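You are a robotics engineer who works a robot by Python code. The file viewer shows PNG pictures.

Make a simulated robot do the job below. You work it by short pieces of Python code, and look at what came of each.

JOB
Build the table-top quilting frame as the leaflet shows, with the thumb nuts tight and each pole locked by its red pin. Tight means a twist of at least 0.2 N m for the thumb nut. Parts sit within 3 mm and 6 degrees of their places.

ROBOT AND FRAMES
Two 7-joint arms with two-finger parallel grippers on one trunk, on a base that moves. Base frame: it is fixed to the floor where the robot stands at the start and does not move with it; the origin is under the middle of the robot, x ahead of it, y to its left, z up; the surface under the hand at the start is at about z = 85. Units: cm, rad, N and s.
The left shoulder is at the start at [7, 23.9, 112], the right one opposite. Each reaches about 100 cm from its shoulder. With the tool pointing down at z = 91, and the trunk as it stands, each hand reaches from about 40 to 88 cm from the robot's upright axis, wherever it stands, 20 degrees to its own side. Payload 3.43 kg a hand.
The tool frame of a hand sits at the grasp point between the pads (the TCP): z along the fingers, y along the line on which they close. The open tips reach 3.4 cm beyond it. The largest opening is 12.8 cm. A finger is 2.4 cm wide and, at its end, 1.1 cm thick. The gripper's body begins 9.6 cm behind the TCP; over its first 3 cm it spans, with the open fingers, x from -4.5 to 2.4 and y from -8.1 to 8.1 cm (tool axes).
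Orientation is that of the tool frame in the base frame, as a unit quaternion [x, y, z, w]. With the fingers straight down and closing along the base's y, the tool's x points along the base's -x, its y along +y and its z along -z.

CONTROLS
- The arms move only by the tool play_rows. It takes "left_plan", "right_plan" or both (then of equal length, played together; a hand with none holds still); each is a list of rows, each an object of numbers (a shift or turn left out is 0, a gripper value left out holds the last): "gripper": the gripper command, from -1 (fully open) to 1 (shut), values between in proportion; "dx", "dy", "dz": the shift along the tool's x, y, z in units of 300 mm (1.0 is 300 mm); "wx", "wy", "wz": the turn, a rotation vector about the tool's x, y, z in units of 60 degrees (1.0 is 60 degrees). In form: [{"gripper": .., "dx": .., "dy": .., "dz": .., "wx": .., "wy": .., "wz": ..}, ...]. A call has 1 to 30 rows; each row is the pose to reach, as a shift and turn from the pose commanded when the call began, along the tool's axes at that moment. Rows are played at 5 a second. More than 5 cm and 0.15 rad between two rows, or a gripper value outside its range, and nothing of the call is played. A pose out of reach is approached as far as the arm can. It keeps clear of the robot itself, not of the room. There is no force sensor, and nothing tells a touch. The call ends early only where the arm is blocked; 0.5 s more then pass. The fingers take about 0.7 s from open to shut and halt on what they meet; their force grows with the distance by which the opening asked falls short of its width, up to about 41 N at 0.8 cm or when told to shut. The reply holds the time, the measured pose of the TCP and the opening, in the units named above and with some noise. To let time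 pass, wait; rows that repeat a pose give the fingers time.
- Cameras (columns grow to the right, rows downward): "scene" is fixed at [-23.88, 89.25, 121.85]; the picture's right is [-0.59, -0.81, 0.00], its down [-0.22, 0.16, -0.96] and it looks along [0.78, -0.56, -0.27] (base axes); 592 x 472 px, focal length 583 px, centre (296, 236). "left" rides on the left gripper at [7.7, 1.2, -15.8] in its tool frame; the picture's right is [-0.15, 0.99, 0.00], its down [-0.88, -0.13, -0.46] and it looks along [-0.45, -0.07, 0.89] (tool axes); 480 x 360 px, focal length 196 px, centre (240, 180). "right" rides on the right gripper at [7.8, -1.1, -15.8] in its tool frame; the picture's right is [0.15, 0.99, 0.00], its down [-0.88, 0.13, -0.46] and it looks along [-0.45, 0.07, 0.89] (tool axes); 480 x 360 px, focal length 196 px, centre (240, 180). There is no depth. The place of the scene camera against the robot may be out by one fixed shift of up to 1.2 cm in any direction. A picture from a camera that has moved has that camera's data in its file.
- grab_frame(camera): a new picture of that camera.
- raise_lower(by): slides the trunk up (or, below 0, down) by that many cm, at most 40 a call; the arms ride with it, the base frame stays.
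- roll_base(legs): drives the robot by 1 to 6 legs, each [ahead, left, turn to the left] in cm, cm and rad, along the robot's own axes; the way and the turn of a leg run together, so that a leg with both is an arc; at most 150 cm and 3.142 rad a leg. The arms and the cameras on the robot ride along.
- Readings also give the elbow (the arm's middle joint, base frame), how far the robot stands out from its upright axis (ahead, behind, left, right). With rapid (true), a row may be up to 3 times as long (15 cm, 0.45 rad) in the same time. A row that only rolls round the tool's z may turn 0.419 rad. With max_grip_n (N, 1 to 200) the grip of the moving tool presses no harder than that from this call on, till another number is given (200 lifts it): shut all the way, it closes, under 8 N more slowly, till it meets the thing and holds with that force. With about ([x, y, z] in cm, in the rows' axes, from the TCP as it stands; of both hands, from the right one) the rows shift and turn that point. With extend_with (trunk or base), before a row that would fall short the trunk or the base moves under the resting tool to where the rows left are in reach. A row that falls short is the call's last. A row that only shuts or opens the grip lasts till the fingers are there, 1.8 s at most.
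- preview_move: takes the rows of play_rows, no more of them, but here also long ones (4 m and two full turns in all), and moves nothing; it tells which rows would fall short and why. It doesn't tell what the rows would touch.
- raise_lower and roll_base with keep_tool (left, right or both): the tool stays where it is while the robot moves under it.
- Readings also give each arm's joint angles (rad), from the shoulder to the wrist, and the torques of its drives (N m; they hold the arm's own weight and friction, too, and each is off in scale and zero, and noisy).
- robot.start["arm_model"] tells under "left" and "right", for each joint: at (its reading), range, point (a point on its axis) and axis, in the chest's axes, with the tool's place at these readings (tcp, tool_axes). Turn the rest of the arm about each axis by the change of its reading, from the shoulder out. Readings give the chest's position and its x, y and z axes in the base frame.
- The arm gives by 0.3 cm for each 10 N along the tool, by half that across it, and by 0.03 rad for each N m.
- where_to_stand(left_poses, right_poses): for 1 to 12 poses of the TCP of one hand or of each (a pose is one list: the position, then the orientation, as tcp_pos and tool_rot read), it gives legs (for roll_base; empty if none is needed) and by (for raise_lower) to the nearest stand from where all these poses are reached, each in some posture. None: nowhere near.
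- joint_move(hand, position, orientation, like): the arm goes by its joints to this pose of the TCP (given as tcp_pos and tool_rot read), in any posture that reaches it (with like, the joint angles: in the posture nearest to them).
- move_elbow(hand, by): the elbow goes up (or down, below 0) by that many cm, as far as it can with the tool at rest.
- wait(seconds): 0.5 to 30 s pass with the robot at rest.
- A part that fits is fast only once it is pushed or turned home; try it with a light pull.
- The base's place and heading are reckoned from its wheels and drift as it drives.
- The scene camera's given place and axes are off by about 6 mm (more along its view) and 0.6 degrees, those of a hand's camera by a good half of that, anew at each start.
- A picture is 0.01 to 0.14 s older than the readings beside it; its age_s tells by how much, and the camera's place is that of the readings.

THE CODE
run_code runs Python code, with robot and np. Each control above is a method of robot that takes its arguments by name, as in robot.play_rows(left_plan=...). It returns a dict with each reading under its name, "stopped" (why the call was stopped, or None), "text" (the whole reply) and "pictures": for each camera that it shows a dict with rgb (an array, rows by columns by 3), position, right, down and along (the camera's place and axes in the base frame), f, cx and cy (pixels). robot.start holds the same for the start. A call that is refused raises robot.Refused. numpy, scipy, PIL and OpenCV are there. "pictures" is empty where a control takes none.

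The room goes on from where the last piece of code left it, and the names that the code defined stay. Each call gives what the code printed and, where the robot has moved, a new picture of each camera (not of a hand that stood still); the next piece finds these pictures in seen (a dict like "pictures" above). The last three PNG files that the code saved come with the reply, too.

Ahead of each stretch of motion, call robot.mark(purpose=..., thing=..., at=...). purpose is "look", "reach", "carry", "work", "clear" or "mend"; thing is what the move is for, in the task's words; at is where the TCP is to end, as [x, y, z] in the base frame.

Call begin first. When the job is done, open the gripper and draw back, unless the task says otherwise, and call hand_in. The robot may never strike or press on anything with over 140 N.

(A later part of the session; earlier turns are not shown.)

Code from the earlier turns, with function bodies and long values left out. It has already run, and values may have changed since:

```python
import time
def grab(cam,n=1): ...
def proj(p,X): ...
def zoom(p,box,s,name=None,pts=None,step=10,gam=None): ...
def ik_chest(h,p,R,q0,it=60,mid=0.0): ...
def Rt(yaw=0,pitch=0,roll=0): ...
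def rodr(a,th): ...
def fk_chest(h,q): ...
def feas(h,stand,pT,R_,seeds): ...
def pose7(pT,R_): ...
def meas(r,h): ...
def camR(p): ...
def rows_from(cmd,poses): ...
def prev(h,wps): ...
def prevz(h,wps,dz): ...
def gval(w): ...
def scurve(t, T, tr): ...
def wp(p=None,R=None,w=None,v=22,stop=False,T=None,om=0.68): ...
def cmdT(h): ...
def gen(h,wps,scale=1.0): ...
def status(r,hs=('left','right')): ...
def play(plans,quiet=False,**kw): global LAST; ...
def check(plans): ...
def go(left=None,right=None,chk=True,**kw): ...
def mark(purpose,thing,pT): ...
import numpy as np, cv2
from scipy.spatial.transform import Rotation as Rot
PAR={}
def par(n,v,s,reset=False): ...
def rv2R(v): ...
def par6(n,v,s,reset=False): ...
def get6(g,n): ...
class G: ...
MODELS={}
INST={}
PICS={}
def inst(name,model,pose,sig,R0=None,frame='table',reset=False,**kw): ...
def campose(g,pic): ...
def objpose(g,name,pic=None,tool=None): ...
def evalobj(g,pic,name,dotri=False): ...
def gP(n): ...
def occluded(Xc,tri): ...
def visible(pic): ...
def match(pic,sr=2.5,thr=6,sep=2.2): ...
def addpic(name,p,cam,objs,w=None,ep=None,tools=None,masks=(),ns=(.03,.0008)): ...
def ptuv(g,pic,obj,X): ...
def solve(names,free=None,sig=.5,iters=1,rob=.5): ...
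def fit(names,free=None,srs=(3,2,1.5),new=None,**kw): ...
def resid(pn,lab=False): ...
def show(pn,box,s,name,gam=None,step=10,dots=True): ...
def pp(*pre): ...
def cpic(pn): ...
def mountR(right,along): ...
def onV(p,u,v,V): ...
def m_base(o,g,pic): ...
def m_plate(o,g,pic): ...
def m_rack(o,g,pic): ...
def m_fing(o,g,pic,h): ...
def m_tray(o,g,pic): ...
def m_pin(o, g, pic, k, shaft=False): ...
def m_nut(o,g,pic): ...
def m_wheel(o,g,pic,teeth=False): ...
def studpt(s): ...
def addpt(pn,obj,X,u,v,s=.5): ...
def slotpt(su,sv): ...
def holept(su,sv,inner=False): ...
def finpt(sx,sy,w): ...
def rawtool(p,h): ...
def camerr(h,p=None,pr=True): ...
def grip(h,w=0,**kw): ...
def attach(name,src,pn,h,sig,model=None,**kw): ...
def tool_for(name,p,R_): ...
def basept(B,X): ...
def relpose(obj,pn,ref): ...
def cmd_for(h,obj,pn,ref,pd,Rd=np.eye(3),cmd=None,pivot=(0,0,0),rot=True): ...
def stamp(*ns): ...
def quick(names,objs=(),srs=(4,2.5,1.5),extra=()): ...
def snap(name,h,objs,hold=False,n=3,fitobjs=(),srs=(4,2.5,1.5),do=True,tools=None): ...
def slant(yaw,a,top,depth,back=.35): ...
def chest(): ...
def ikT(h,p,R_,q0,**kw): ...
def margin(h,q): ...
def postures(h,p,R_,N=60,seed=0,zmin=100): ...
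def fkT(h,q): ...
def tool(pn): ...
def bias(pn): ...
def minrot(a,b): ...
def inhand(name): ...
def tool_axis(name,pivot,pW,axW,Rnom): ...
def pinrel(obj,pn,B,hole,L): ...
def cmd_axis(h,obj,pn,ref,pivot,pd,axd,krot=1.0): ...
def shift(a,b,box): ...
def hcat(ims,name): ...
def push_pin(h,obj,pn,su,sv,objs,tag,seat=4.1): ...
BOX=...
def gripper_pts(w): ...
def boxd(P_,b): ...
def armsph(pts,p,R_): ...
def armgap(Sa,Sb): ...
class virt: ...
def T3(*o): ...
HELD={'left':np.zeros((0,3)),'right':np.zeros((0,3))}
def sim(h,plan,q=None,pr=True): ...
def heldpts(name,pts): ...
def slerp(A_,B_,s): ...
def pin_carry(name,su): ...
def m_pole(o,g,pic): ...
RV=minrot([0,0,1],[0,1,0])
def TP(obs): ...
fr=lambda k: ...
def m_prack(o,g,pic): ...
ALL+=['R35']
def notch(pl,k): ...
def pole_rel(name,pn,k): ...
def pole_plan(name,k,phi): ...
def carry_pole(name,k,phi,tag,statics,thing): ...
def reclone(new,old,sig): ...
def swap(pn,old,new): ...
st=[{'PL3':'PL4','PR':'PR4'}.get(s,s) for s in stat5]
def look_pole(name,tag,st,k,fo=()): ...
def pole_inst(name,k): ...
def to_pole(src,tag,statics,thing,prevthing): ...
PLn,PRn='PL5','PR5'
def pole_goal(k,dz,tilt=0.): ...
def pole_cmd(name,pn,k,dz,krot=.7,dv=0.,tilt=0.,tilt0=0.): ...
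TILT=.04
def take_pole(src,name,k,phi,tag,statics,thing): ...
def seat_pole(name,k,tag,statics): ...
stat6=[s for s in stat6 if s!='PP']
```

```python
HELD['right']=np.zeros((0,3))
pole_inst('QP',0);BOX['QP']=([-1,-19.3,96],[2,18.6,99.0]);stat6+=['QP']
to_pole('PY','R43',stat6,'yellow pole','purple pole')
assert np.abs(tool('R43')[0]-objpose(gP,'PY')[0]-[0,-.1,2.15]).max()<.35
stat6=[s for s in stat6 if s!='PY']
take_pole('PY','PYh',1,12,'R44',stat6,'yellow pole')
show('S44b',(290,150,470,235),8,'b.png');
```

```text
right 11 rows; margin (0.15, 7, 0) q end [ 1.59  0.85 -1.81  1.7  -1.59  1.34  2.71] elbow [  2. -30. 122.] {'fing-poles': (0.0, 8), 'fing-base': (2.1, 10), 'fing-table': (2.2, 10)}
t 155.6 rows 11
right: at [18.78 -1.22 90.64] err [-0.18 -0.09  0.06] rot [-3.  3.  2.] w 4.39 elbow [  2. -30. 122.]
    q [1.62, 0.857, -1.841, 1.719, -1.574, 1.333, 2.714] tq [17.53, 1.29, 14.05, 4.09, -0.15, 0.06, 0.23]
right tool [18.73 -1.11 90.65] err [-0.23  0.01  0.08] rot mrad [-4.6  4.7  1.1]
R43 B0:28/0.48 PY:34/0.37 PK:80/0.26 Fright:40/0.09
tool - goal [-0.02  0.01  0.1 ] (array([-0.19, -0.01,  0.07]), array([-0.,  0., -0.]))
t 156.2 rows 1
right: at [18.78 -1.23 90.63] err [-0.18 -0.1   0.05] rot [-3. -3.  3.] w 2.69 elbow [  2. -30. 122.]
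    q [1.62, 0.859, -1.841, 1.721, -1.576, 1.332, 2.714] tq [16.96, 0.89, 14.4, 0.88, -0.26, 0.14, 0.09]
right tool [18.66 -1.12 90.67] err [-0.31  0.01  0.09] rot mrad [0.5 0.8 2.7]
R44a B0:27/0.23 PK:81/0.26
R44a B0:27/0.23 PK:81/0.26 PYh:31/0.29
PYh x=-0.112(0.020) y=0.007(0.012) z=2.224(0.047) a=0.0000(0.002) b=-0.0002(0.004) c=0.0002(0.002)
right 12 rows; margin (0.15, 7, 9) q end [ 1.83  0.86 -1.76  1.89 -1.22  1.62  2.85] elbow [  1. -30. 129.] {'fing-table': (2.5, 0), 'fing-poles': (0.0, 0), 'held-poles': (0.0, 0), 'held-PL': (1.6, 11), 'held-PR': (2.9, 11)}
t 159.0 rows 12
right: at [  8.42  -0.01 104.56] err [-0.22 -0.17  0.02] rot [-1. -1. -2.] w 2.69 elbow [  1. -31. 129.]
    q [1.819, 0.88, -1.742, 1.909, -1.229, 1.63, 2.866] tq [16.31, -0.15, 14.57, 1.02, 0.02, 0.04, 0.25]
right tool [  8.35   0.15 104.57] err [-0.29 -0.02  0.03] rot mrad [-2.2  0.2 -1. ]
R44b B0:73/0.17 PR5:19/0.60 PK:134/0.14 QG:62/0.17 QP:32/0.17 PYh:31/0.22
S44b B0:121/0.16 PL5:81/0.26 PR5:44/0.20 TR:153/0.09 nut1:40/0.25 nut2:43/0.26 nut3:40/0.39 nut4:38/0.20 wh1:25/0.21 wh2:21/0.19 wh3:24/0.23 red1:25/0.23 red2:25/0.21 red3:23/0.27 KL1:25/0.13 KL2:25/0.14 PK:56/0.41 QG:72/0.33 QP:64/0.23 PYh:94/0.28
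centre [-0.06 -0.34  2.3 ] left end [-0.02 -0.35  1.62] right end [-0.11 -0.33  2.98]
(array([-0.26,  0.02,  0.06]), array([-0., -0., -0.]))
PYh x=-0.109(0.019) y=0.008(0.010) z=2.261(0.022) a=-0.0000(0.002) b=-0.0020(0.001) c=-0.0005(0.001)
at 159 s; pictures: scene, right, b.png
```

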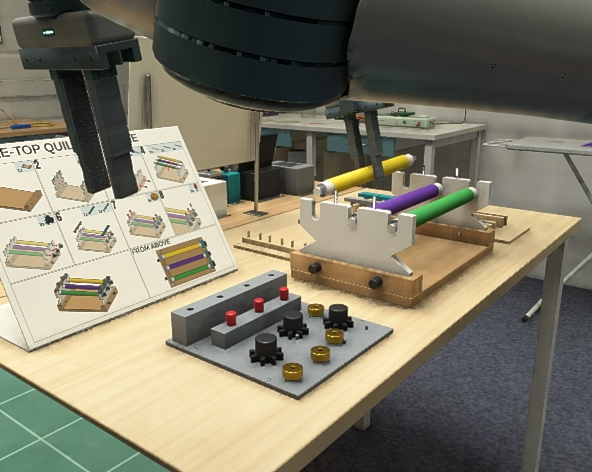

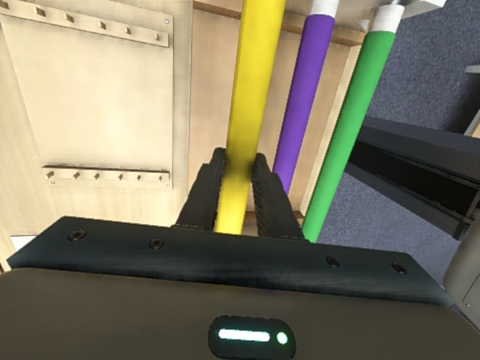

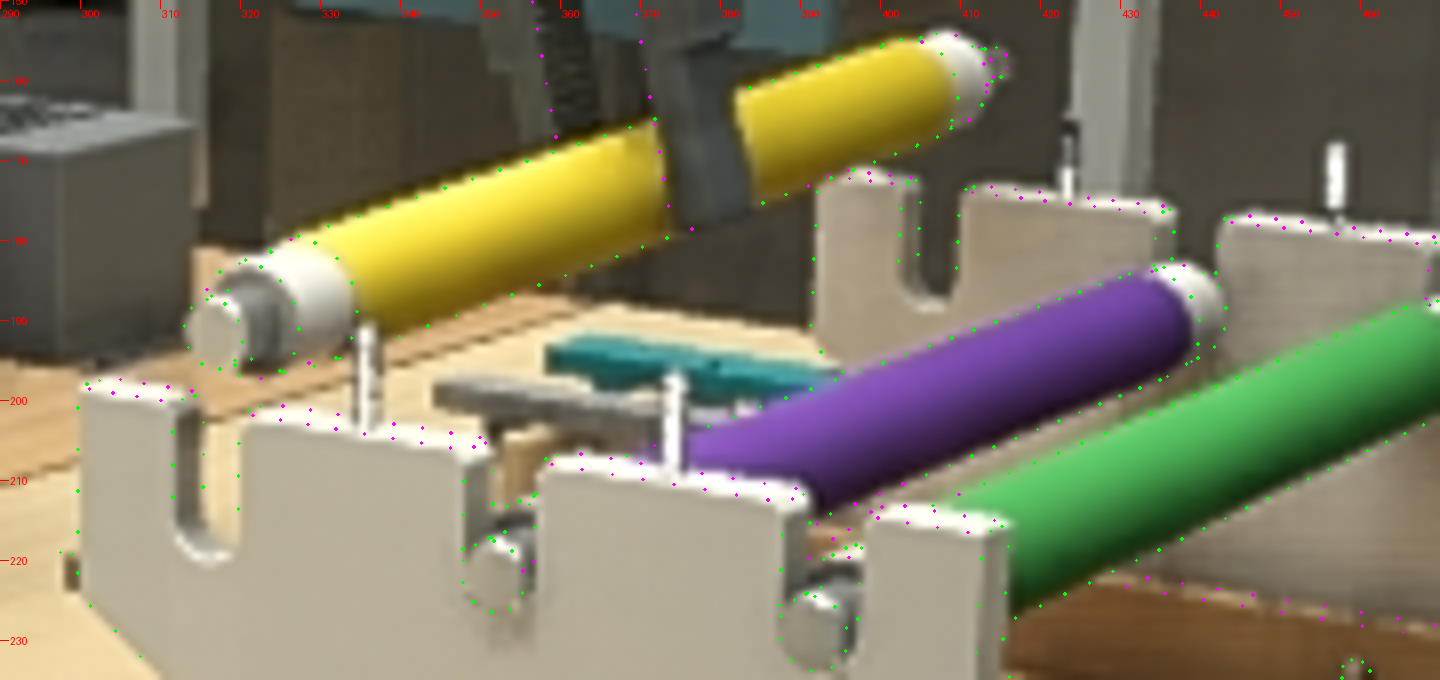

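```python
seat_pole('PYh',1,'R44',stat6)
show([n for n in PICS if n in('S44c','S44d')][-1],(290,160,500,245),7,'a.png')
hcat([zoom(L14,(180,60,250,140),7,gam=.5),zoom(L15,(175,35,250,120),7,gam=.5),zoom(L23,(30,80,115,155),7,gam=.5)],'b.png')
zoom(grab('scene',4),(240,295,370,375),11,'c.png',gam=.55);
```

```text
t 161.7 rows 12
right: at [  8.57   0.57 102.41] err [-0.14 -0.05  0.12] rot [-2.  2. -2.] w 2.69 elbow [  1. -31. 127.]
    q [1.777, 0.89, -1.754, 1.915, -1.257, 1.566, 2.848] tq [16.68, 0.05, 16.2, 1.32, 0.02, 0.14, 0.08]
right tool [  8.54   0.72 102.46] err [-0.16  0.1   0.16] rot mrad [-1.   1.3 -0.6]
R44c B0:70/0.18 PR5:9/0.58 PK:112/0.16 QG:49/0.12 QP:29/0.13 PYh2:30/0.18
S44c B0:119/0.18 PL5:78/0.24 PR5:35/0.20 TR:153/0.09 nut1:41/0.26 nut2:41/0.27 nut3:40/0.36 nut4:38/0.23 wh1:25/0.24 wh2:21/0.19 wh3:24/0.24 red1:25/0.26 red2:25/0.21 red3:23/0.25 KL1:25/0.18 KL2:25/0.13 PK:57/0.42 QG:73/0.35 QP:63/0.21 PYh2:77/0.19
centre [0.07 0.2  0.14] left end [0.1 0.2 0.1] right end [0.04 0.2  0.19]
(array([-0.18,  0.02,  0.17]), array([-0.,  0., -0.]))
PYh2 x=-0.110(0.028) y=0.003(0.010) z=2.284(0.018) a=0.0000(0.001) b=0.0010(0.002) c=0.0003(0.001)
t 163.2 rows 6
right: at [ 8.5   0.51 99.63] err [-0.13 -0.05  0.16] rot [-5.  1.  1.] w 2.71 elbow [  1. -31. 126.]
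    q [1.733, 0.89, -1.766, 1.922, -1.299, 1.527, 2.847] tq [16.42, -0.87, 13.77, 1.74, 0.2, 0.37, 0.48]
right tool [ 8.41  0.69 99.74] err [-0.22  0.13  0.27] rot mrad [-3.1  2.6 -1.1]
R44d B0:70/0.14 PR5:5/0.36 PK:95/0.16 QG:45/0.10 QP:29/0.14 PYh2:29/0.20
S44d B0:119/0.16 PL5:78/0.26 PR5:40/0.22 TR:153/0.09 nut1:40/0.25 nut2:41/0.26 nut3:40/0.36 nut4:38/0.23 wh1:25/0.25 wh2:20/0.19 wh3:24/0.23 red1:25/0.24 red2:25/0.21 red3:23/0.24 KL1:25/0.18 KL2:25/0.14 PK:57/0.42 QG:73/0.34 QP:51/0.24 PYh2:42/0.17
centre [ 0.02  0.23 -2.58] left end [ 0.02  0.23 -2.61] right end [ 0.02  0.23 -2.54]
(array([-0.16,  0.1 ,  0.27]), array([-0.,  0., -0.]))
at 163 s; pictures: scene, right, a.png, b.png, c.png
```

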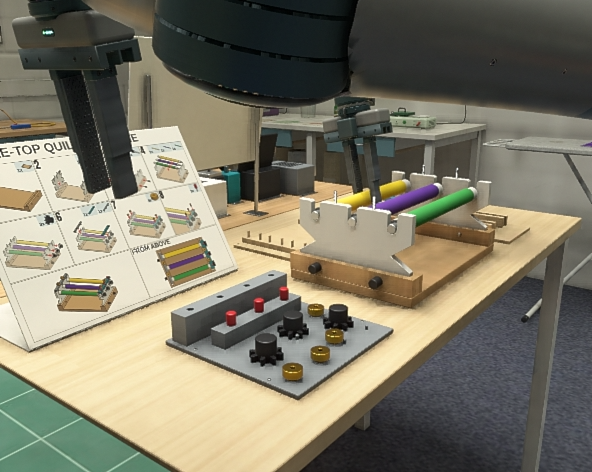

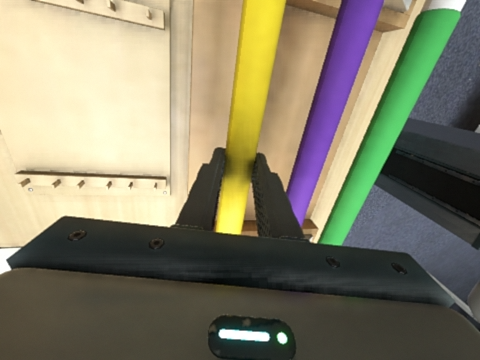

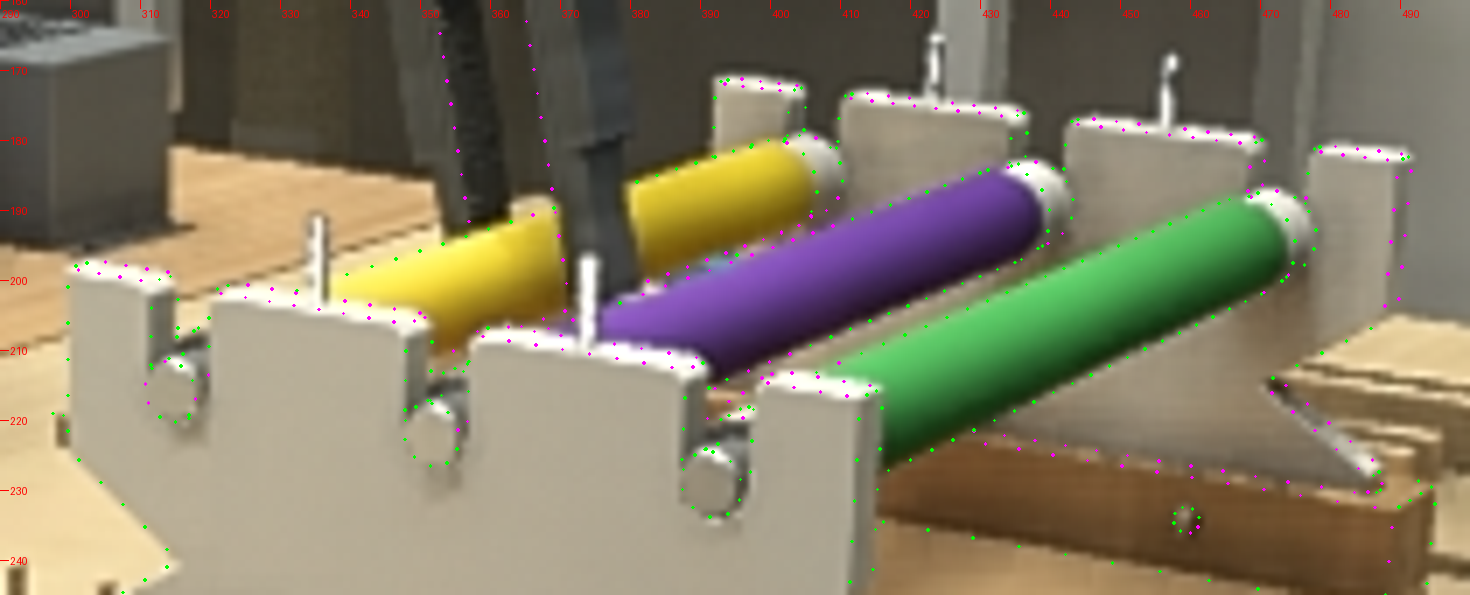

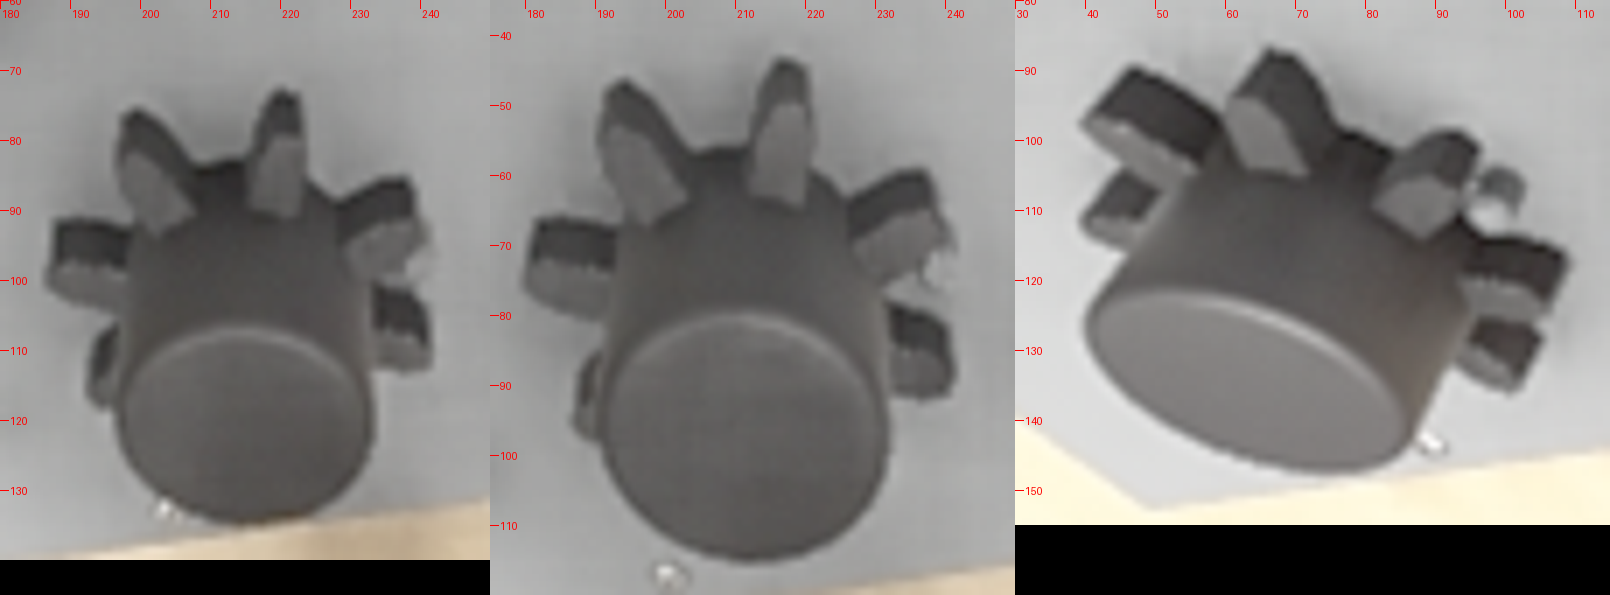

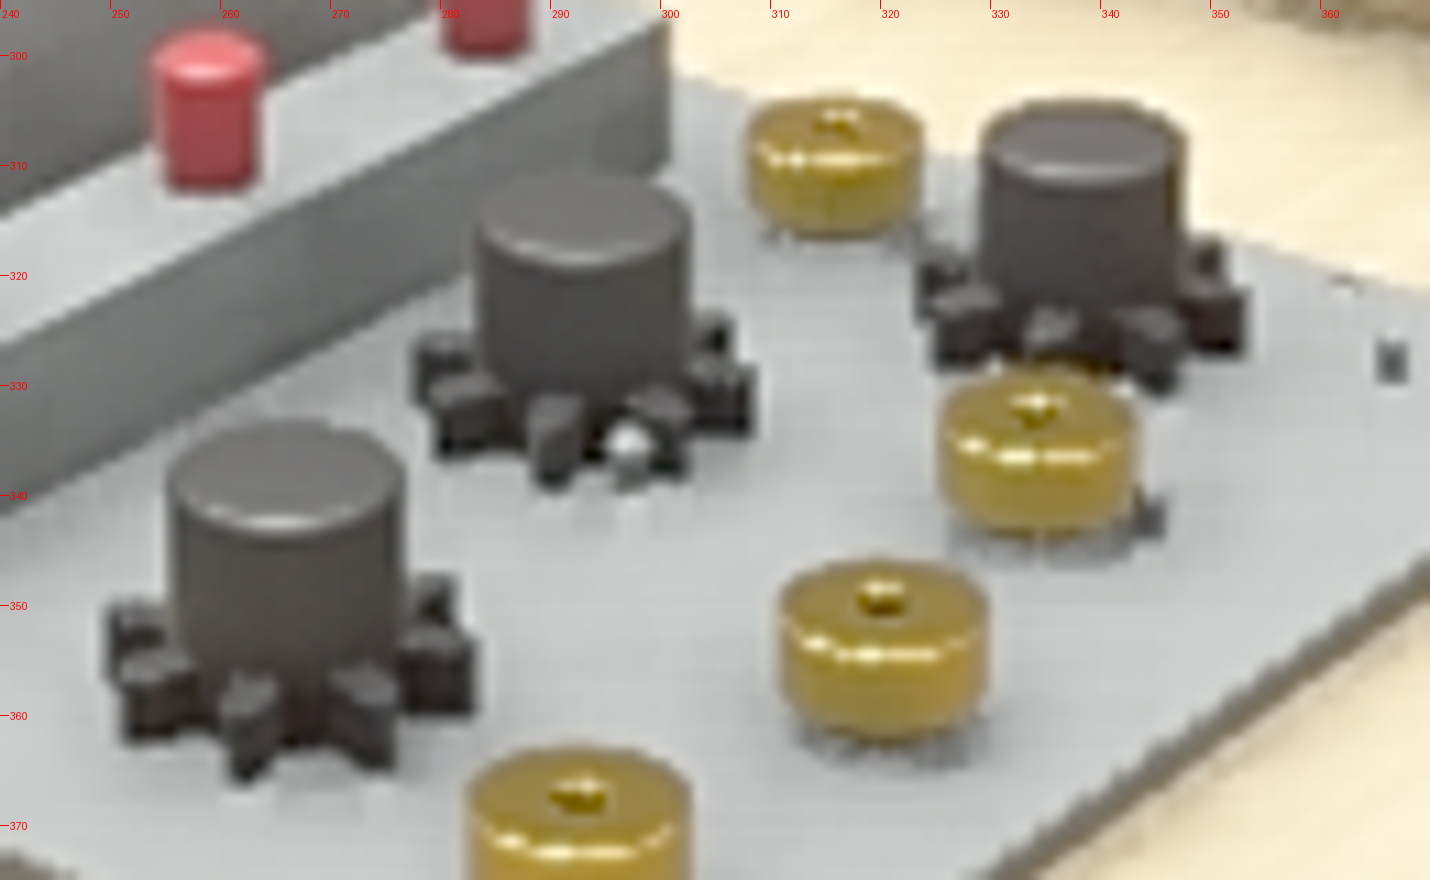

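```python
for k,v,s in [('wh.h',2.95,.15),('wh.R',2.3,.1),('wh.t',.85,.1),('wh.tw',.28,.05),('wh.R1',2.0,.1),('wh.tt',.14,.04)]: par(k,v,s,True)
def m_wheel(o,g,pic,teeth=True):
    r,h,t,R_,R1,tw,tt=[g('wh.'+k) for k in('r','h','t','R','R1','tw','tt')]
    o.cyl([0,0,0],2,r,-h,0,0,(0,.8),'knob',nr=20,bev=.12);o.cyl([0,0,0],2,r,-h+t,0,3,(0,0),'knob',bev=.12)
    for i in range(8):
        a=np.array([np.cos(i*np.pi/4),np.sin(i*np.pi/4),0]);b=np.array([-a[1],a[0],0]);Z=np.array([0,0,1.])
        pl=[a*(r-.03)+b*tw,a*R1+b*tw,a*R_+b*tt,a*R_-b*tt,a*R1-b*tw,a*(r-.03)-b*tw]
        for z in(-h,-h+t):
            for j,n in enumerate((2,1,1,1,2)): o.line(pl[j]+Z*z,pl[j+1]+Z*z,n,'tooth',.7)
            o.quad(*[pl[j]+Z*z for j in(0,1,4,5)]);o.quad(*[pl[j]+Z*z for j in(1,2,3,4)])
        for j in range(5): o.quad(pl[j]-Z*h,pl[j+1]-Z*h,pl[j+1]+Z*(t-h),pl[j]+Z*(t-h))
MODELS['wheel']=m_wheel
for n in PICS:
    for w_ in('wh1','wh2','wh3'): PICS[n]['M'].pop(w_,None)
WP=['R5','R6','R7','L0','L1','R1','L14','L15','L23','L24a','S0']
# coarse angle from the dark ring in the top views
for w_ in('wh1','wh2','wh3'):
    X=get6(gP,w_)[:3];acc=0
    for n in('L0','L1','R5'):
        cp=cpic(n);th=np.radians(np.arange(0,360,2));Pq=X+np.c_[2.0*np.cos(th),2.0*np.sin(th),np.full(len(th),-2.3)];uv=proj(cp,Pq)
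        v=cv2.remap(cp['rgb'].mean(2).astype(np.float32),uv[None,:,0].astype(np.float32)-.5,uv[None,:,1].astype(np.float32)-.5,cv2.INTER_LINEAR)[0]
        acc+=((v.mean()-v)*np.exp(8j*th)).sum()
    a0=np.angle(acc)/8;par(w_+'.c',a0,.1,True);print(w_,np.degrees(a0))
fr=lambda k:k.startswith(('wh.','wh1','wh2','wh3'))
fit(WP,free=fr,srs=(2.5,2,1.5,1.5));pp('wh','wh1','wh2','wh3')
hcat([show('L15',(175,35,250,120),7,None,gam=.5),show('R5',(335,75,475,160),7,None,gam=.6)],'a.png')
```

```text
wh1 -19.341181807953838
wh2 -19.083384704582304
wh3 21.68445853056445
wh r=1.421(0.004) h=2.860(0.012) R=2.280(0.006) t=0.850(0.012) tw=0.286(0.005) R1=1.996(0.063) tt=0.139(0.032)
wh1 x=-4.844(0.008) y=46.941(0.010) z=88.802(0.012) a=0.0000(0.000) b=0.0000(0.000) c=-0.3425(0.005)
wh2 x=-3.031(0.006) y=38.901(0.005) z=88.812(0.009) a=0.0000(0.000) b=0.0000(0.000) c=-0.3435(0.004)
wh3 x=-6.726(0.005) y=32.858(0.005) z=88.807(0.008) a=0.0000(0.000) b=0.0000(0.000) c=0.3636(0.003)
at 163 s; pictures: a.png
```

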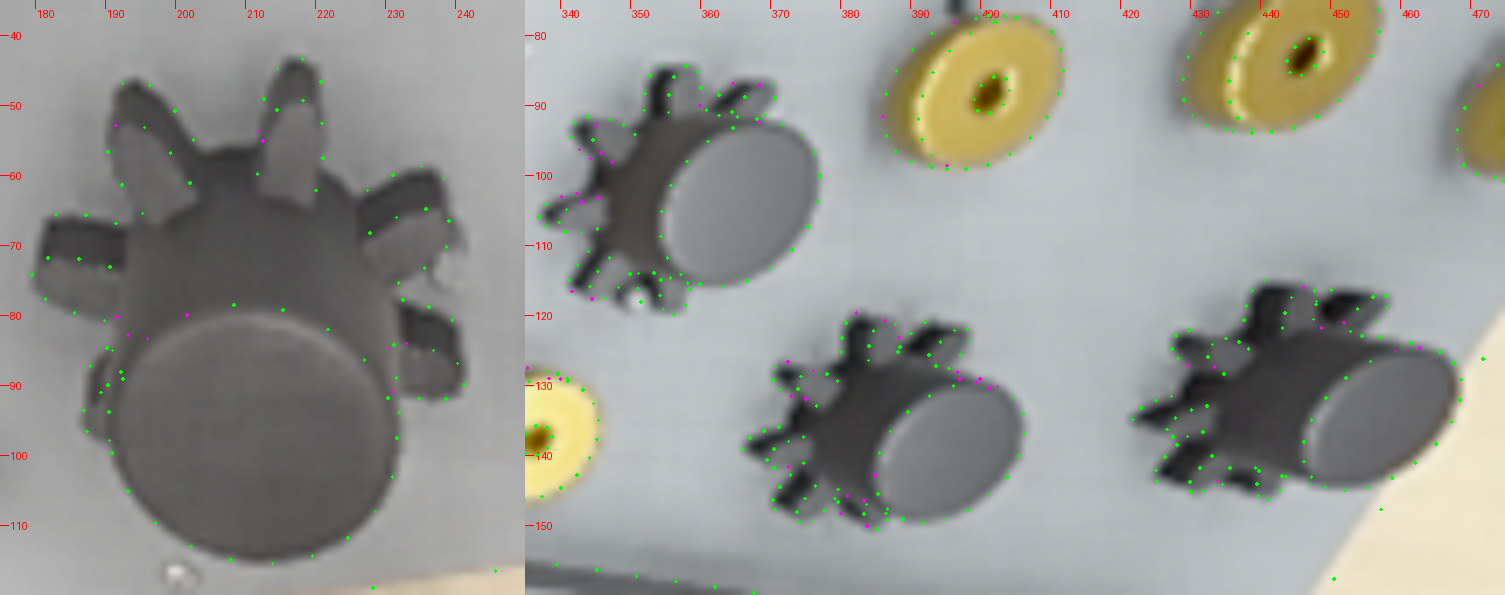

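```python
HELD['right']=np.zeros((0,3))
pole_inst('QY',1);BOX['QY']=([6.5,-19.3,96],[9.5,18.6,99.0]);stat6+=['QY'];BOX.pop('poles');BOX['prack']=([15.5,-13.5,85],[34.2,11.5,88.7])
def wheel_grasp(w_,y0=-135):
    gap=np.degrees(PAR[w_+'.c'])+22.5;yaw=gap+45*np.round((y0-gap)/45);return get6(gP,w_)[:3]+[0,0,3.4-1.62],Rt(yaw),yaw
g,Rg,yaw=wheel_grasp('wh3');print(g,yaw)
c,cR=cmdT('right');e=np.array([-.15,0,.03])
mark('clear','yellow pole',c-cR[:,2]*5)
go(right=[wp(w=4.2,T=.25,stop=True),wp(c-cR[:,2]*4,v=14)],chk=False,quiet=True)
plan=gen('right',[wp(c+[1,2,9.5],slerp(cR,Rg,.12),v=20),wp((-2,27,108.5),slerp(cR,Rg,.7),v=22,om=.72),wp(g-e+[0,0,9],Rg,v=20,om=.72),wp(g-e+[0,0,2.2],v=10)]);sim('right',plan);check({'right':plan})
mark('reach','ratchet wheel',g);play({'right':plan})
snap('R45','right',stat6,fitobjs=[]);print('tool - goal',tool('R45')[0]-g,bias('R45'))
show('R45',(100,40,400,240),4.7,'a.png',gam=.7);
```

```text
[-6.73 32.86 90.59] -136.66540693968653
right 22 rows; margin (0.2, 7, 0) q end [ 1.52  0.1  -1.67  1.86 -1.65  1.48  1.29] elbow [  6.   2. 120.] {'fing-QY': (1.7, 0), 'fing-PLstud': (2.8, 8), 'fing-wheels': (0.6, 21)}
t 170.2 rows 22
right: at [-6.7  32.82 92.73] err [-0.13 -0.04 -0.03] rot [-3.  3. -4.] w 4.19 elbow [  6.   1. 120.]
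    q [1.541, 0.11, -1.674, 1.883, -1.632, 1.48, 1.307] tq [18.33, 2.25, 13.46, 2.84, -0.17, 0.0, 0.23]
right tool [-6.94 32.77 92.82] err [-0.37 -0.09  0.06] rot mrad [-4.5  2.8 -4.8]
R45 B0:35/0.11 PL5:7/0.75 TR:91/0.17 nut1:39/0.35 nut2:30/0.27 nut3:35/0.43 nut4:29/0.40 wh1:53/0.22 wh2:83/0.40 wh3:60/0.26 red2:18/0.39 red3:23/0.31 KL2:21/0.27 Fright:40/0.16
tool - goal [-0.18 -0.12  2.2 ] (array([-0.33, -0.12,  0.03]), array([-0.01,  0.  , -0.  ]))
at 170 s; pictures: scene, right, a.png
```

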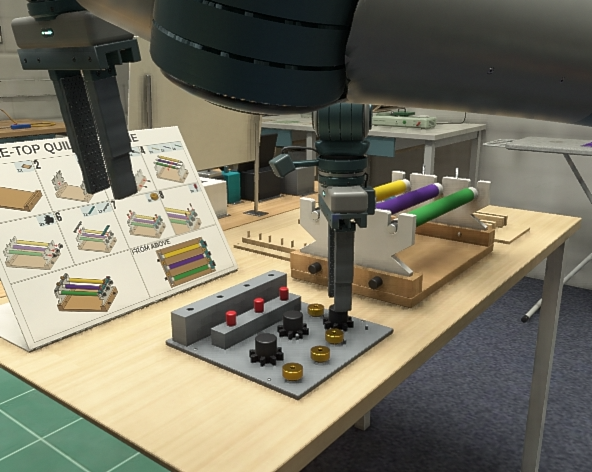

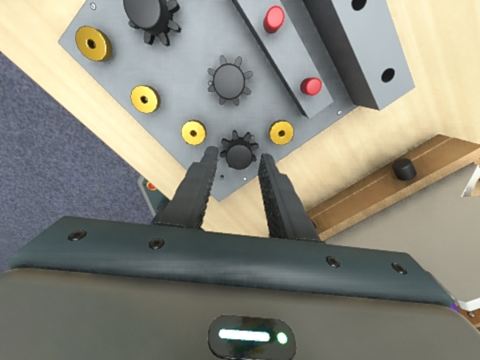

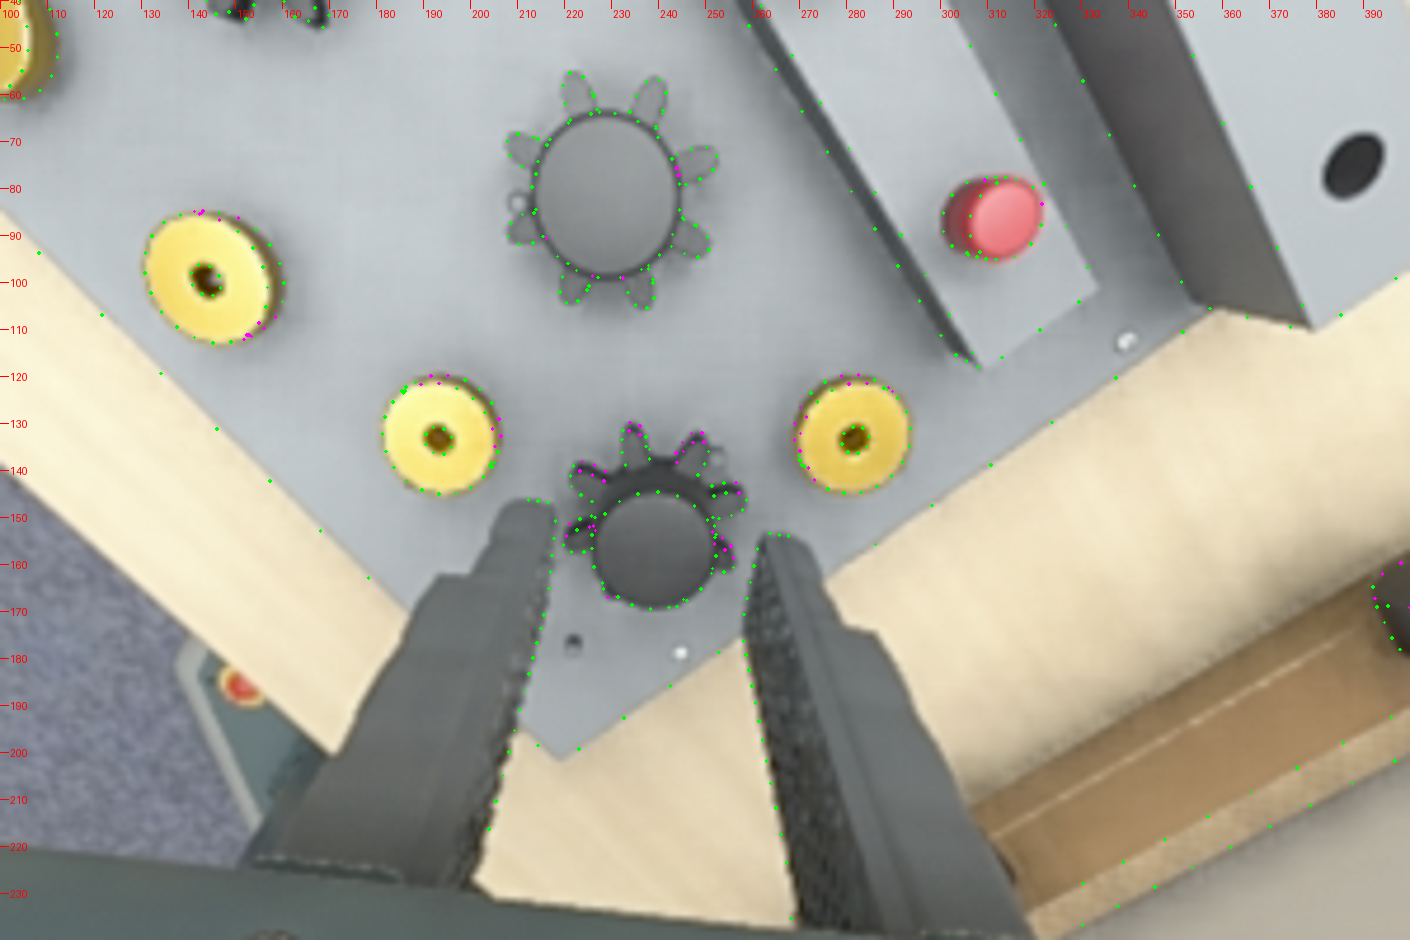

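```python
ALL+=['R45']
e,er=bias('R45')
go(right=[wp(g-e*[.85,.7,1],rv2R(-er*.6)@Rg,v=5)])
def gap_err(R_):
    """angle (rad, about the wheel's axis) by which the nearest gap is off straight up"""
    u=R_.T@[0,0,1.];a=np.arctan2(u[1],u[0])-np.pi/8;return (a+np.pi/8)%(np.pi/4)-np.pi/8
def take_wheel(src,name,pole,tag,statics):
    snap(tag+'a','right',statics+[src],fitobjs=[]);tp,tR=tool(tag+'a');print('wheel in tool',tR.T@(get6(gP,src)[:3]-tp))
    grip('right',0)
    pic=snap(tag+'b','right',statics,True)
    attach(name,src,tag+'b','right',[.05,.03,.04,.006,.008,.02]);par(name+'.y',.01,.03,True);pic['objs'].append(name);quick([tag+'b'],[name],srs=(2.5,1.5));pp(name)
    HELD['right']=heldpts(name,[[2.3*np.cos(a),2.3*np.sin(a),-2.86] for a in np.arange(8)*np.pi/4])
    pq,Rq=objpose(gP,pole);ax=Rq[:,2];tip=pq-ax*PAR['pole.s_']
    tp,tR=tool_axis(name,[0,0,-PAR['wh.h']],tip-ax*2.5,-ax,Rt(-90,-90));Rw=tR@inhand(name)[1];a=gap_err(Rw);print('gap off',np.degrees(a))
    tp,tR=tool_axis(name,[0,0,-PAR['wh.h']],tip-ax*2.5,-ax,rv2R(Rw[:,2]*a)@tR);print('gap off',np.degrees(gap_err(tR@inhand(name)[1])))
    c,cR=cmdT('right');tp=tp-eW
    plan=gen('right',[wp(c+[0,0,4],v=12),wp((0,27,110.5),slerp(cR,tR,.1),v=24),wp((3,-3,111),slerp(cR,tR,.45),v=24),wp((tp[0]*.7+1,-26.5,109),slerp(cR,tR,.88),v=24),wp(tp+[0,-1.5,3],tR,v=20),wp(tp,v=9)])
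    sim('right',plan);check({'right':plan+[(plan[-1][0]+[0,4.5,0],plan[-1][1],0)]})
    mark('carry','ratchet wheel',tp+[0,4,0]);play({'right':plan})
    snap(tag+'c','right',statics+[name],True,fitobjs=[name]);pp(name,'n.'+tag+'c');print(bias(tag+'c'))
def wheel_rel(name,pn,pole):
    p,R_=relpose(name,pn,pole);Rq=objpose(gP,pole)[1];d=Rq@(p-R_[:,2]*PAR['wh.h']-[0,0,-PAR['pole.s_']]);Rw=Rq@R_
    print('face - spigot tip',d,'axis',np.round(Rw[:,2]*1000),'gap off',round(np.degrees(gap_err(Rw)),1));return d
eW=np.array([-.25,-.05,.05]);BOX['wheels']=([-7.2,36.5,85],[-.6,49.4,88.9])
stat6=[s for s in stat6 if s!='wh3']
take_wheel('wh3','W3','QG','R46',stat6);wheel_rel('W3','R46c','QG')
show('R46c',(80,60,340,240),5.5,'a.png',gam=.7);
```

```text
t 171.4 rows 4
right: at [-6.63 33.03 90.65] err [-0.18  0.09  0.09] rot [-5. -2.  2.] w 4.19 elbow [  6.   1. 119.]
    q [1.503, 0.103, -1.714, 1.868, -1.689, 1.449, 1.299] tq [18.41, 0.45, 13.83, 4.1, -0.24, -0.12, 0.11]
right tool [-6.83 33.09 90.64] err [-0.39  0.15  0.08] rot mrad [-3.9 -2.1  2. ]
R46a B0:27/0.17 TR:85/0.15 nut1:39/0.34 nut2:35/0.29 nut3:34/0.48 nut4:32/0.45 wh1:55/0.25 wh2:81/0.39 red2:18/0.46 red3:25/0.43 KL2:23/0.22 wh3:62/0.26 Fright:34/0.18
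wheel in tool [0.01 0.11 1.81]
t 172.7 rows 1
right: at [-6.61 33.   90.62] err [-0.16  0.06  0.06] rot [-7. -1.  2.] w 2.77 elbow [  6.   2. 119.]
    q [1.501, 0.105, -1.714, 1.866, -1.686, 1.45, 1.295] tq [17.99, 2.5, 15.27, 2.7, -0.14, 0.06, 0.24]
right tool [-6.84 32.9  90.64] err [-0.39 -0.04  0.08] rot mrad [-7.3  1.4  2.8]
R46b B0:27/0.07 TR:84/0.17 nut1:39/0.33 nut2:34/0.24 nut3:36/0.45 nut4:32/0.40 wh1:53/0.24 wh2:82/0.37 red2:19/0.40 red3:25/0.29 KL1:7/0.18 KL2:24/0.24
R46b B0:27/0.07 TR:84/0.16 nut1:39/0.33 nut2:34/0.24 nut3:34/0.43 nut4:32/0.41 wh1:53/0.25 wh2:82/0.37 red2:19/0.38 red3:25/0.30 KL1:7/0.19 KL2:24/0.24 W3:42/0.22
W3 x=-0.017(0.022) y=-0.004(0.017) z=1.781(0.038) a=0.0009(0.006) b=0.0017(0.007) c=-0.0010(0.012)
gap off 0.22676807674306176
gap off 0.0
right 24 rows; margin (0.13, 4, 10) q end [ 1.67  1.84 -2.36  1.7  -0.02  1.42 -2.27] elbow [-32. -52. 119.] {'fing-table': (2.7, 0), 'held-table': (1.4, 0), 'fing-wheels': (1.9, 0), 'held-wheels': (1.4, 1), 'held-QG': (2.4, 23)}
t 179.0 rows 24
right: at [ -6.82 -26.27  97.51] err [-0.26  0.02  0.03] rot [-0.  2.  2.] w 2.77 elbow [-33. -52. 119.]
    q [1.717, 1.857, -2.386, 1.7, -0.04, 1.419, -2.244] tq [2.14, -1.06, 12.17, 3.76, 0.61, 0.8, 0.13]
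right tool [ -6.93 -26.22  97.44] err [-0.37  0.07 -0.05] rot mrad [-0.2  1.3  1.1]
R46c B0:29/0.15 PL5:81/0.29 PR5:51/0.33 KR1:25/0.17 KR2:25/0.54 PK:53/0.15 QG:58/0.25 QP:63/0.38 QY:58/0.19 W3:42/0.30
W3 x=-0.014(0.026) y=0.001(0.017) z=1.780(0.037) a=0.0013(0.006) b=-0.0004(0.008) c=-0.0066(0.013)
n.R46c x=-0.038(0.018) y=0.040(0.024) z=-0.043(0.020) a=-0.0042(0.001) b=-0.0018(0.001) c=-0.0012(0.001)
(array([-0.41,  0.11, -0.09]), array([-0., -0., -0.]))
face - spigot tip [-0.14 -2.34 -0.16] axis [    8. -1000.     7.] gap off -0.3
at 179 s; pictures: scene, right, a.png
```

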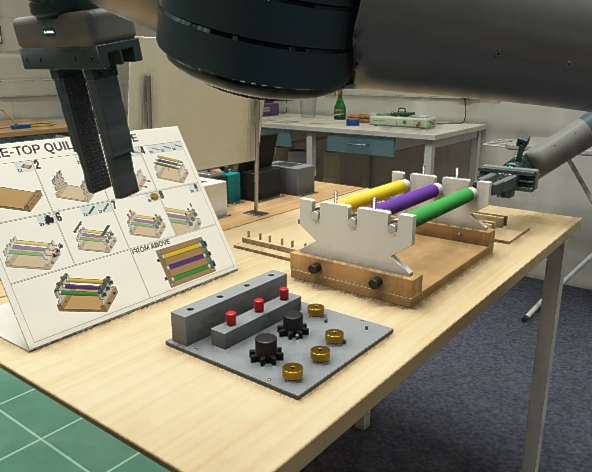

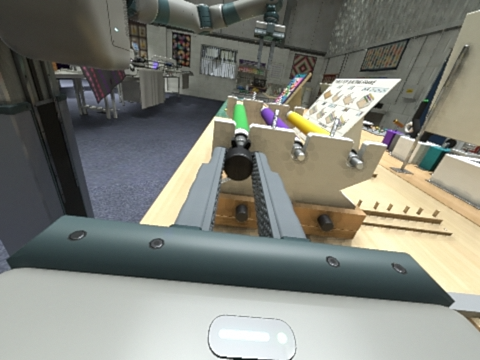

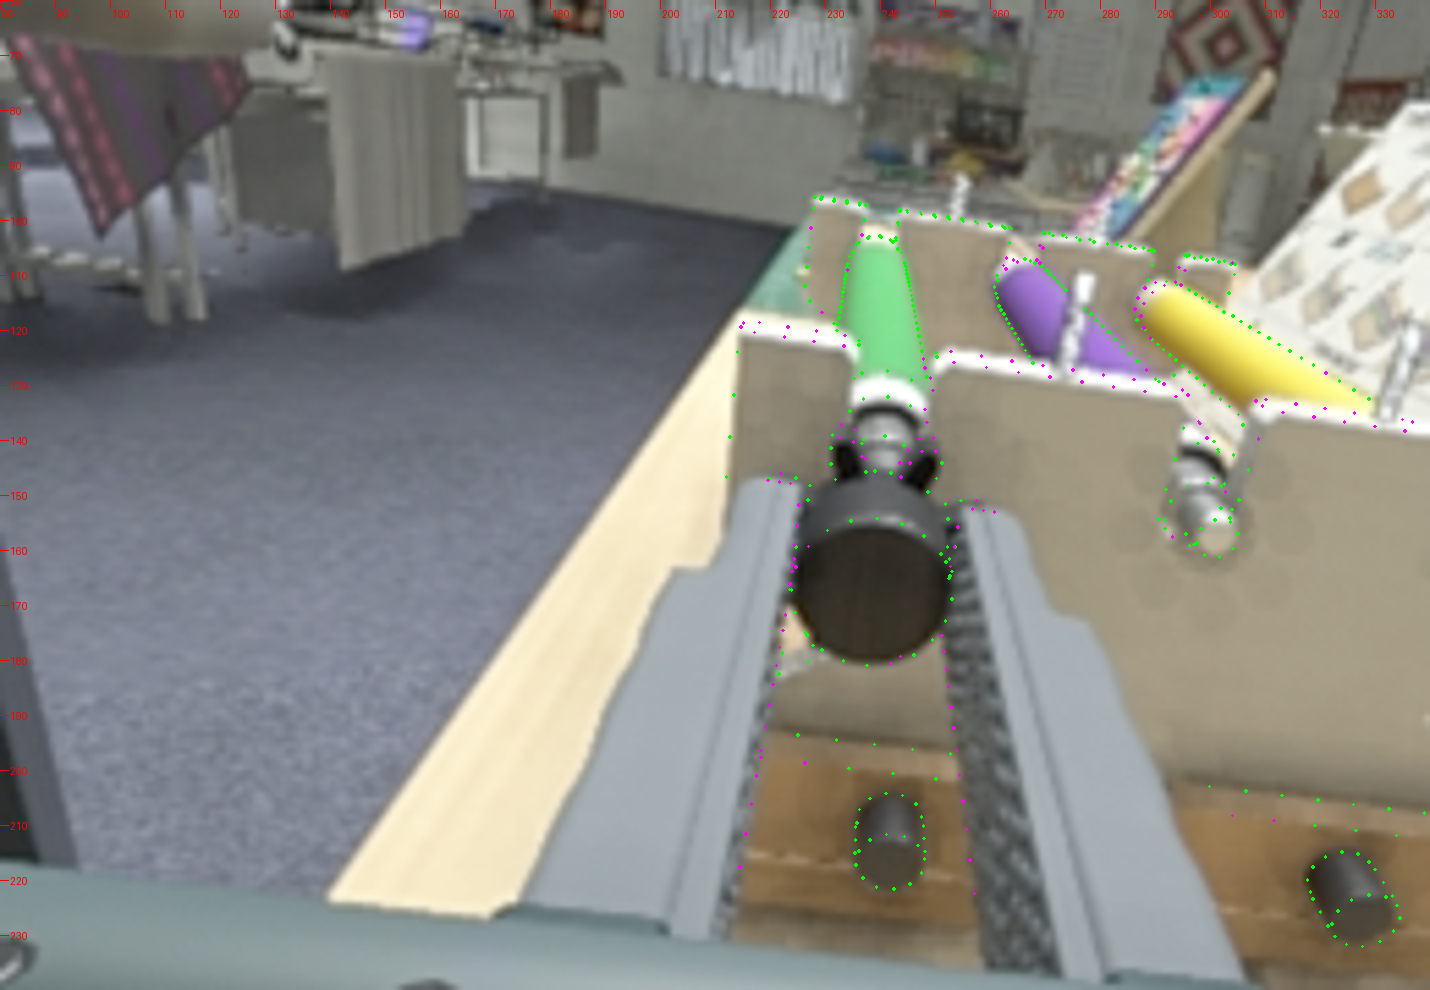

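```python
snap('S46','scene',stat6+['Fright'],do=False,tools={'right':'R46c'})
for n in('R45','R46a','R46b'): PICS[n]['objs']=[o for o in PICS[n]['objs']]
ALL+=['R46a','R46b','R46c','S46']
for n in('R5','R6','R7','L14','L15','L23','L24a','R1','L0','L1','S0'): match(PICS[n],1.5)
t=time.time();fit(ALL,new=['R46c','S46','R45','R46a','R46b'],srs=(2,1.5));print(time.time()-t)
resid('R46c');pp('QG','QP','QY','PL5','PR5','W3','n.R46c','he.right','pole','wh')
wheel_rel('W3','R46c','QG')
show('R46c',(205,110,375,190),8,'a.png',gam=.8);
```

```text
26.288352489471436
R46c B0:30/0.16 PL5:80/0.25 PR5:48/0.25 KR1:25/0.18 KR2:25/0.23 PK:52/0.12 QG:54/0.39 QP:61/0.20 QY:59/0.25 W3:44/0.33
QG x=-7.458(0.025) y=-0.041(0.070) z=12.352(0.021) a=0.0002(0.001) b=0.0000(0.000) c=0.0018(0.002)
QP x=0.014(0.029) y=0.086(0.062) z=12.339(0.022) a=-0.0017(0.001) b=0.0000(0.000) c=0.0029(0.002)
QY x=7.544(0.036) y=0.056(0.057) z=12.345(0.021) a=-0.0011(0.001) b=0.0000(0.000) c=0.0029(0.002)
PL5 x=-0.077(0.022) y=17.371(0.042) z=14.943(0.016) a=0.0019(0.005) b=0.0020(0.001) c=0.0005(0.002)
PR5 x=0.031(0.020) y=-17.349(0.038) z=14.900(0.017) a=0.0017(0.006) b=-0.0003(0.002) c=-0.0001(0.002)
W3 x=-0.024(0.022) y=-0.000(0.014) z=1.787(0.037) a=0.0013(0.005) b=0.0016(0.007) c=-0.0024(0.010)
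n.R46c x=-0.021(0.027) y=0.000(0.032) z=-0.007(0.029) a=-0.0036(0.001) b=0.0004(0.001) c=-0.0009(0.001)
he.right x=-0.467(0.015) y=0.116(0.008) z=0.643(0.023) a=-0.0033(0.000) b=0.0000(0.000) c=0.0015(0.000)
pole r_=1.440(0.003) a_=14.553(0.016) rc_=1.297(0.004) c_=16.634(0.012) rj_=0.792(0.006) jl_=18.044(0.019) jr_=18.105(0.025) rs_=0.473(0.008) s_=19.628(0.023)
wh r=1.422(0.003) h=2.864(0.010) R=2.287(0.005) t=0.852(0.010) tw=0.291(0.003) R1=2.001(0.062) tt=0.139(0.032)
face - spigot tip [-0.21 -2.3  -0.13] axis [    8. -1000.     4.] gap off 0.0
at 179 s; pictures: a.png
```

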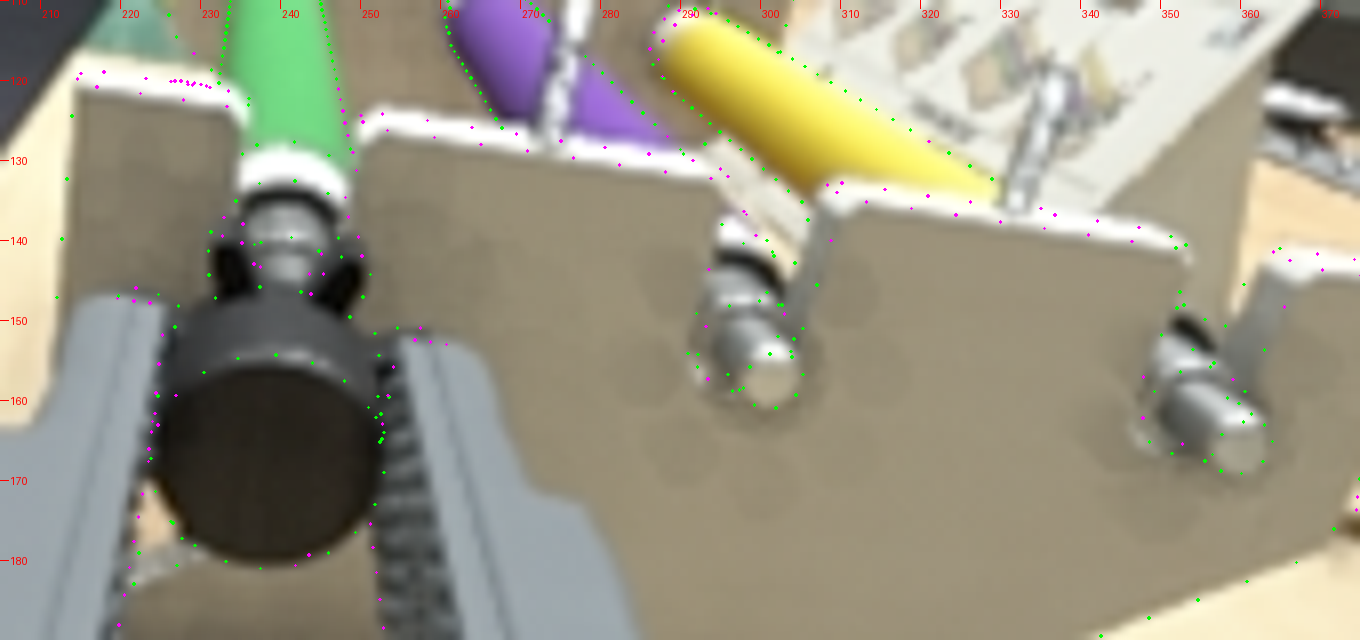

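```python
for q_ in('QG','QP','QY'): par(q_+'.c',0.001,.001,True)
fit(['R46c','S46','R44b','R44c','R44d'][:2],free=lambda k:k.startswith(('QG','QP','QY','n.R46c')),srs=(1.5,));pp('QG','QP','QY')
wheel_rel('W3','R46c','QG')
def wheel_cmd(name,pn,pole,s,krot=.6): return cmd_axis('right',name,pn,pole,[0,0,-PAR['wh.h']],[0,0,-PAR['pole.s_']+s],[0,0,-1],krot)
p1,R1_=wheel_cmd('W3','R46c','QG',-.4);p2,_=wheel_cmd('W3','R46c','QG',.45)
mark('work','ratchet wheel',p2+[0,1.1,0])
go(right=[wp(p1,R1_,v=3.5),wp(p2,v=2)])
snap('R47','right',stat6+['W3'],True);wheel_rel('W3','R47','QG');print(bias('R47'))
show('R47',(205,110,375,190),8,'a.png',gam=.8);
```

```text
QG x=-7.459(0.024) y=-0.040(0.069) z=12.352(0.017) a=0.0001(0.001) b=0.0000(0.000) c=0.0013(0.001)
QP x=0.019(0.026) y=0.081(0.059) z=12.336(0.019) a=-0.0021(0.001) b=0.0000(0.000) c=0.0016(0.001)
QY x=7.553(0.033) y=0.051(0.054) z=12.340(0.018) a=-0.0013(0.001) b=0.0000(0.000) c=0.0014(0.001)
face - spigot tip [-0.2  -2.29 -0.14] axis [    8. -1000.     4.] gap off 0.0
t 180.7 rows 7
right: at [ -6.56 -23.71  97.66] err [-0.2  -0.17  0.05] rot [-4.  3.  0.] w 2.77 elbow [-31. -52. 121.]
    q [1.525, 1.792, -2.281, 1.761, 0.04, 1.346, -2.339] tq [2.36, 1.24, 12.11, 4.12, 0.78, 0.72, 0.2]
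right tool [ -6.72 -23.79  97.64] err [-0.36 -0.24  0.03] rot mrad [-5.1  2.1  0.7]
R47 B0:29/0.27 PL5:81/0.28 PR5:95/0.34 TR:3/0.58 nut1:1/0.38 KR1:19/0.19 KR2:24/0.21 PK:51/0.12 QG:49/0.12 QP:61/0.25 QY:56/0.19 W3:42/0.31
face - spigot tip [0.14 0.19 0.03] axis [    9. -1000.     6.] gap off 0.0
(array([-0.25, -0.19, -0.  ]), array([-0.01,  0.  ,  0.  ]))
at 181 s; pictures: scene, right, a.png
```

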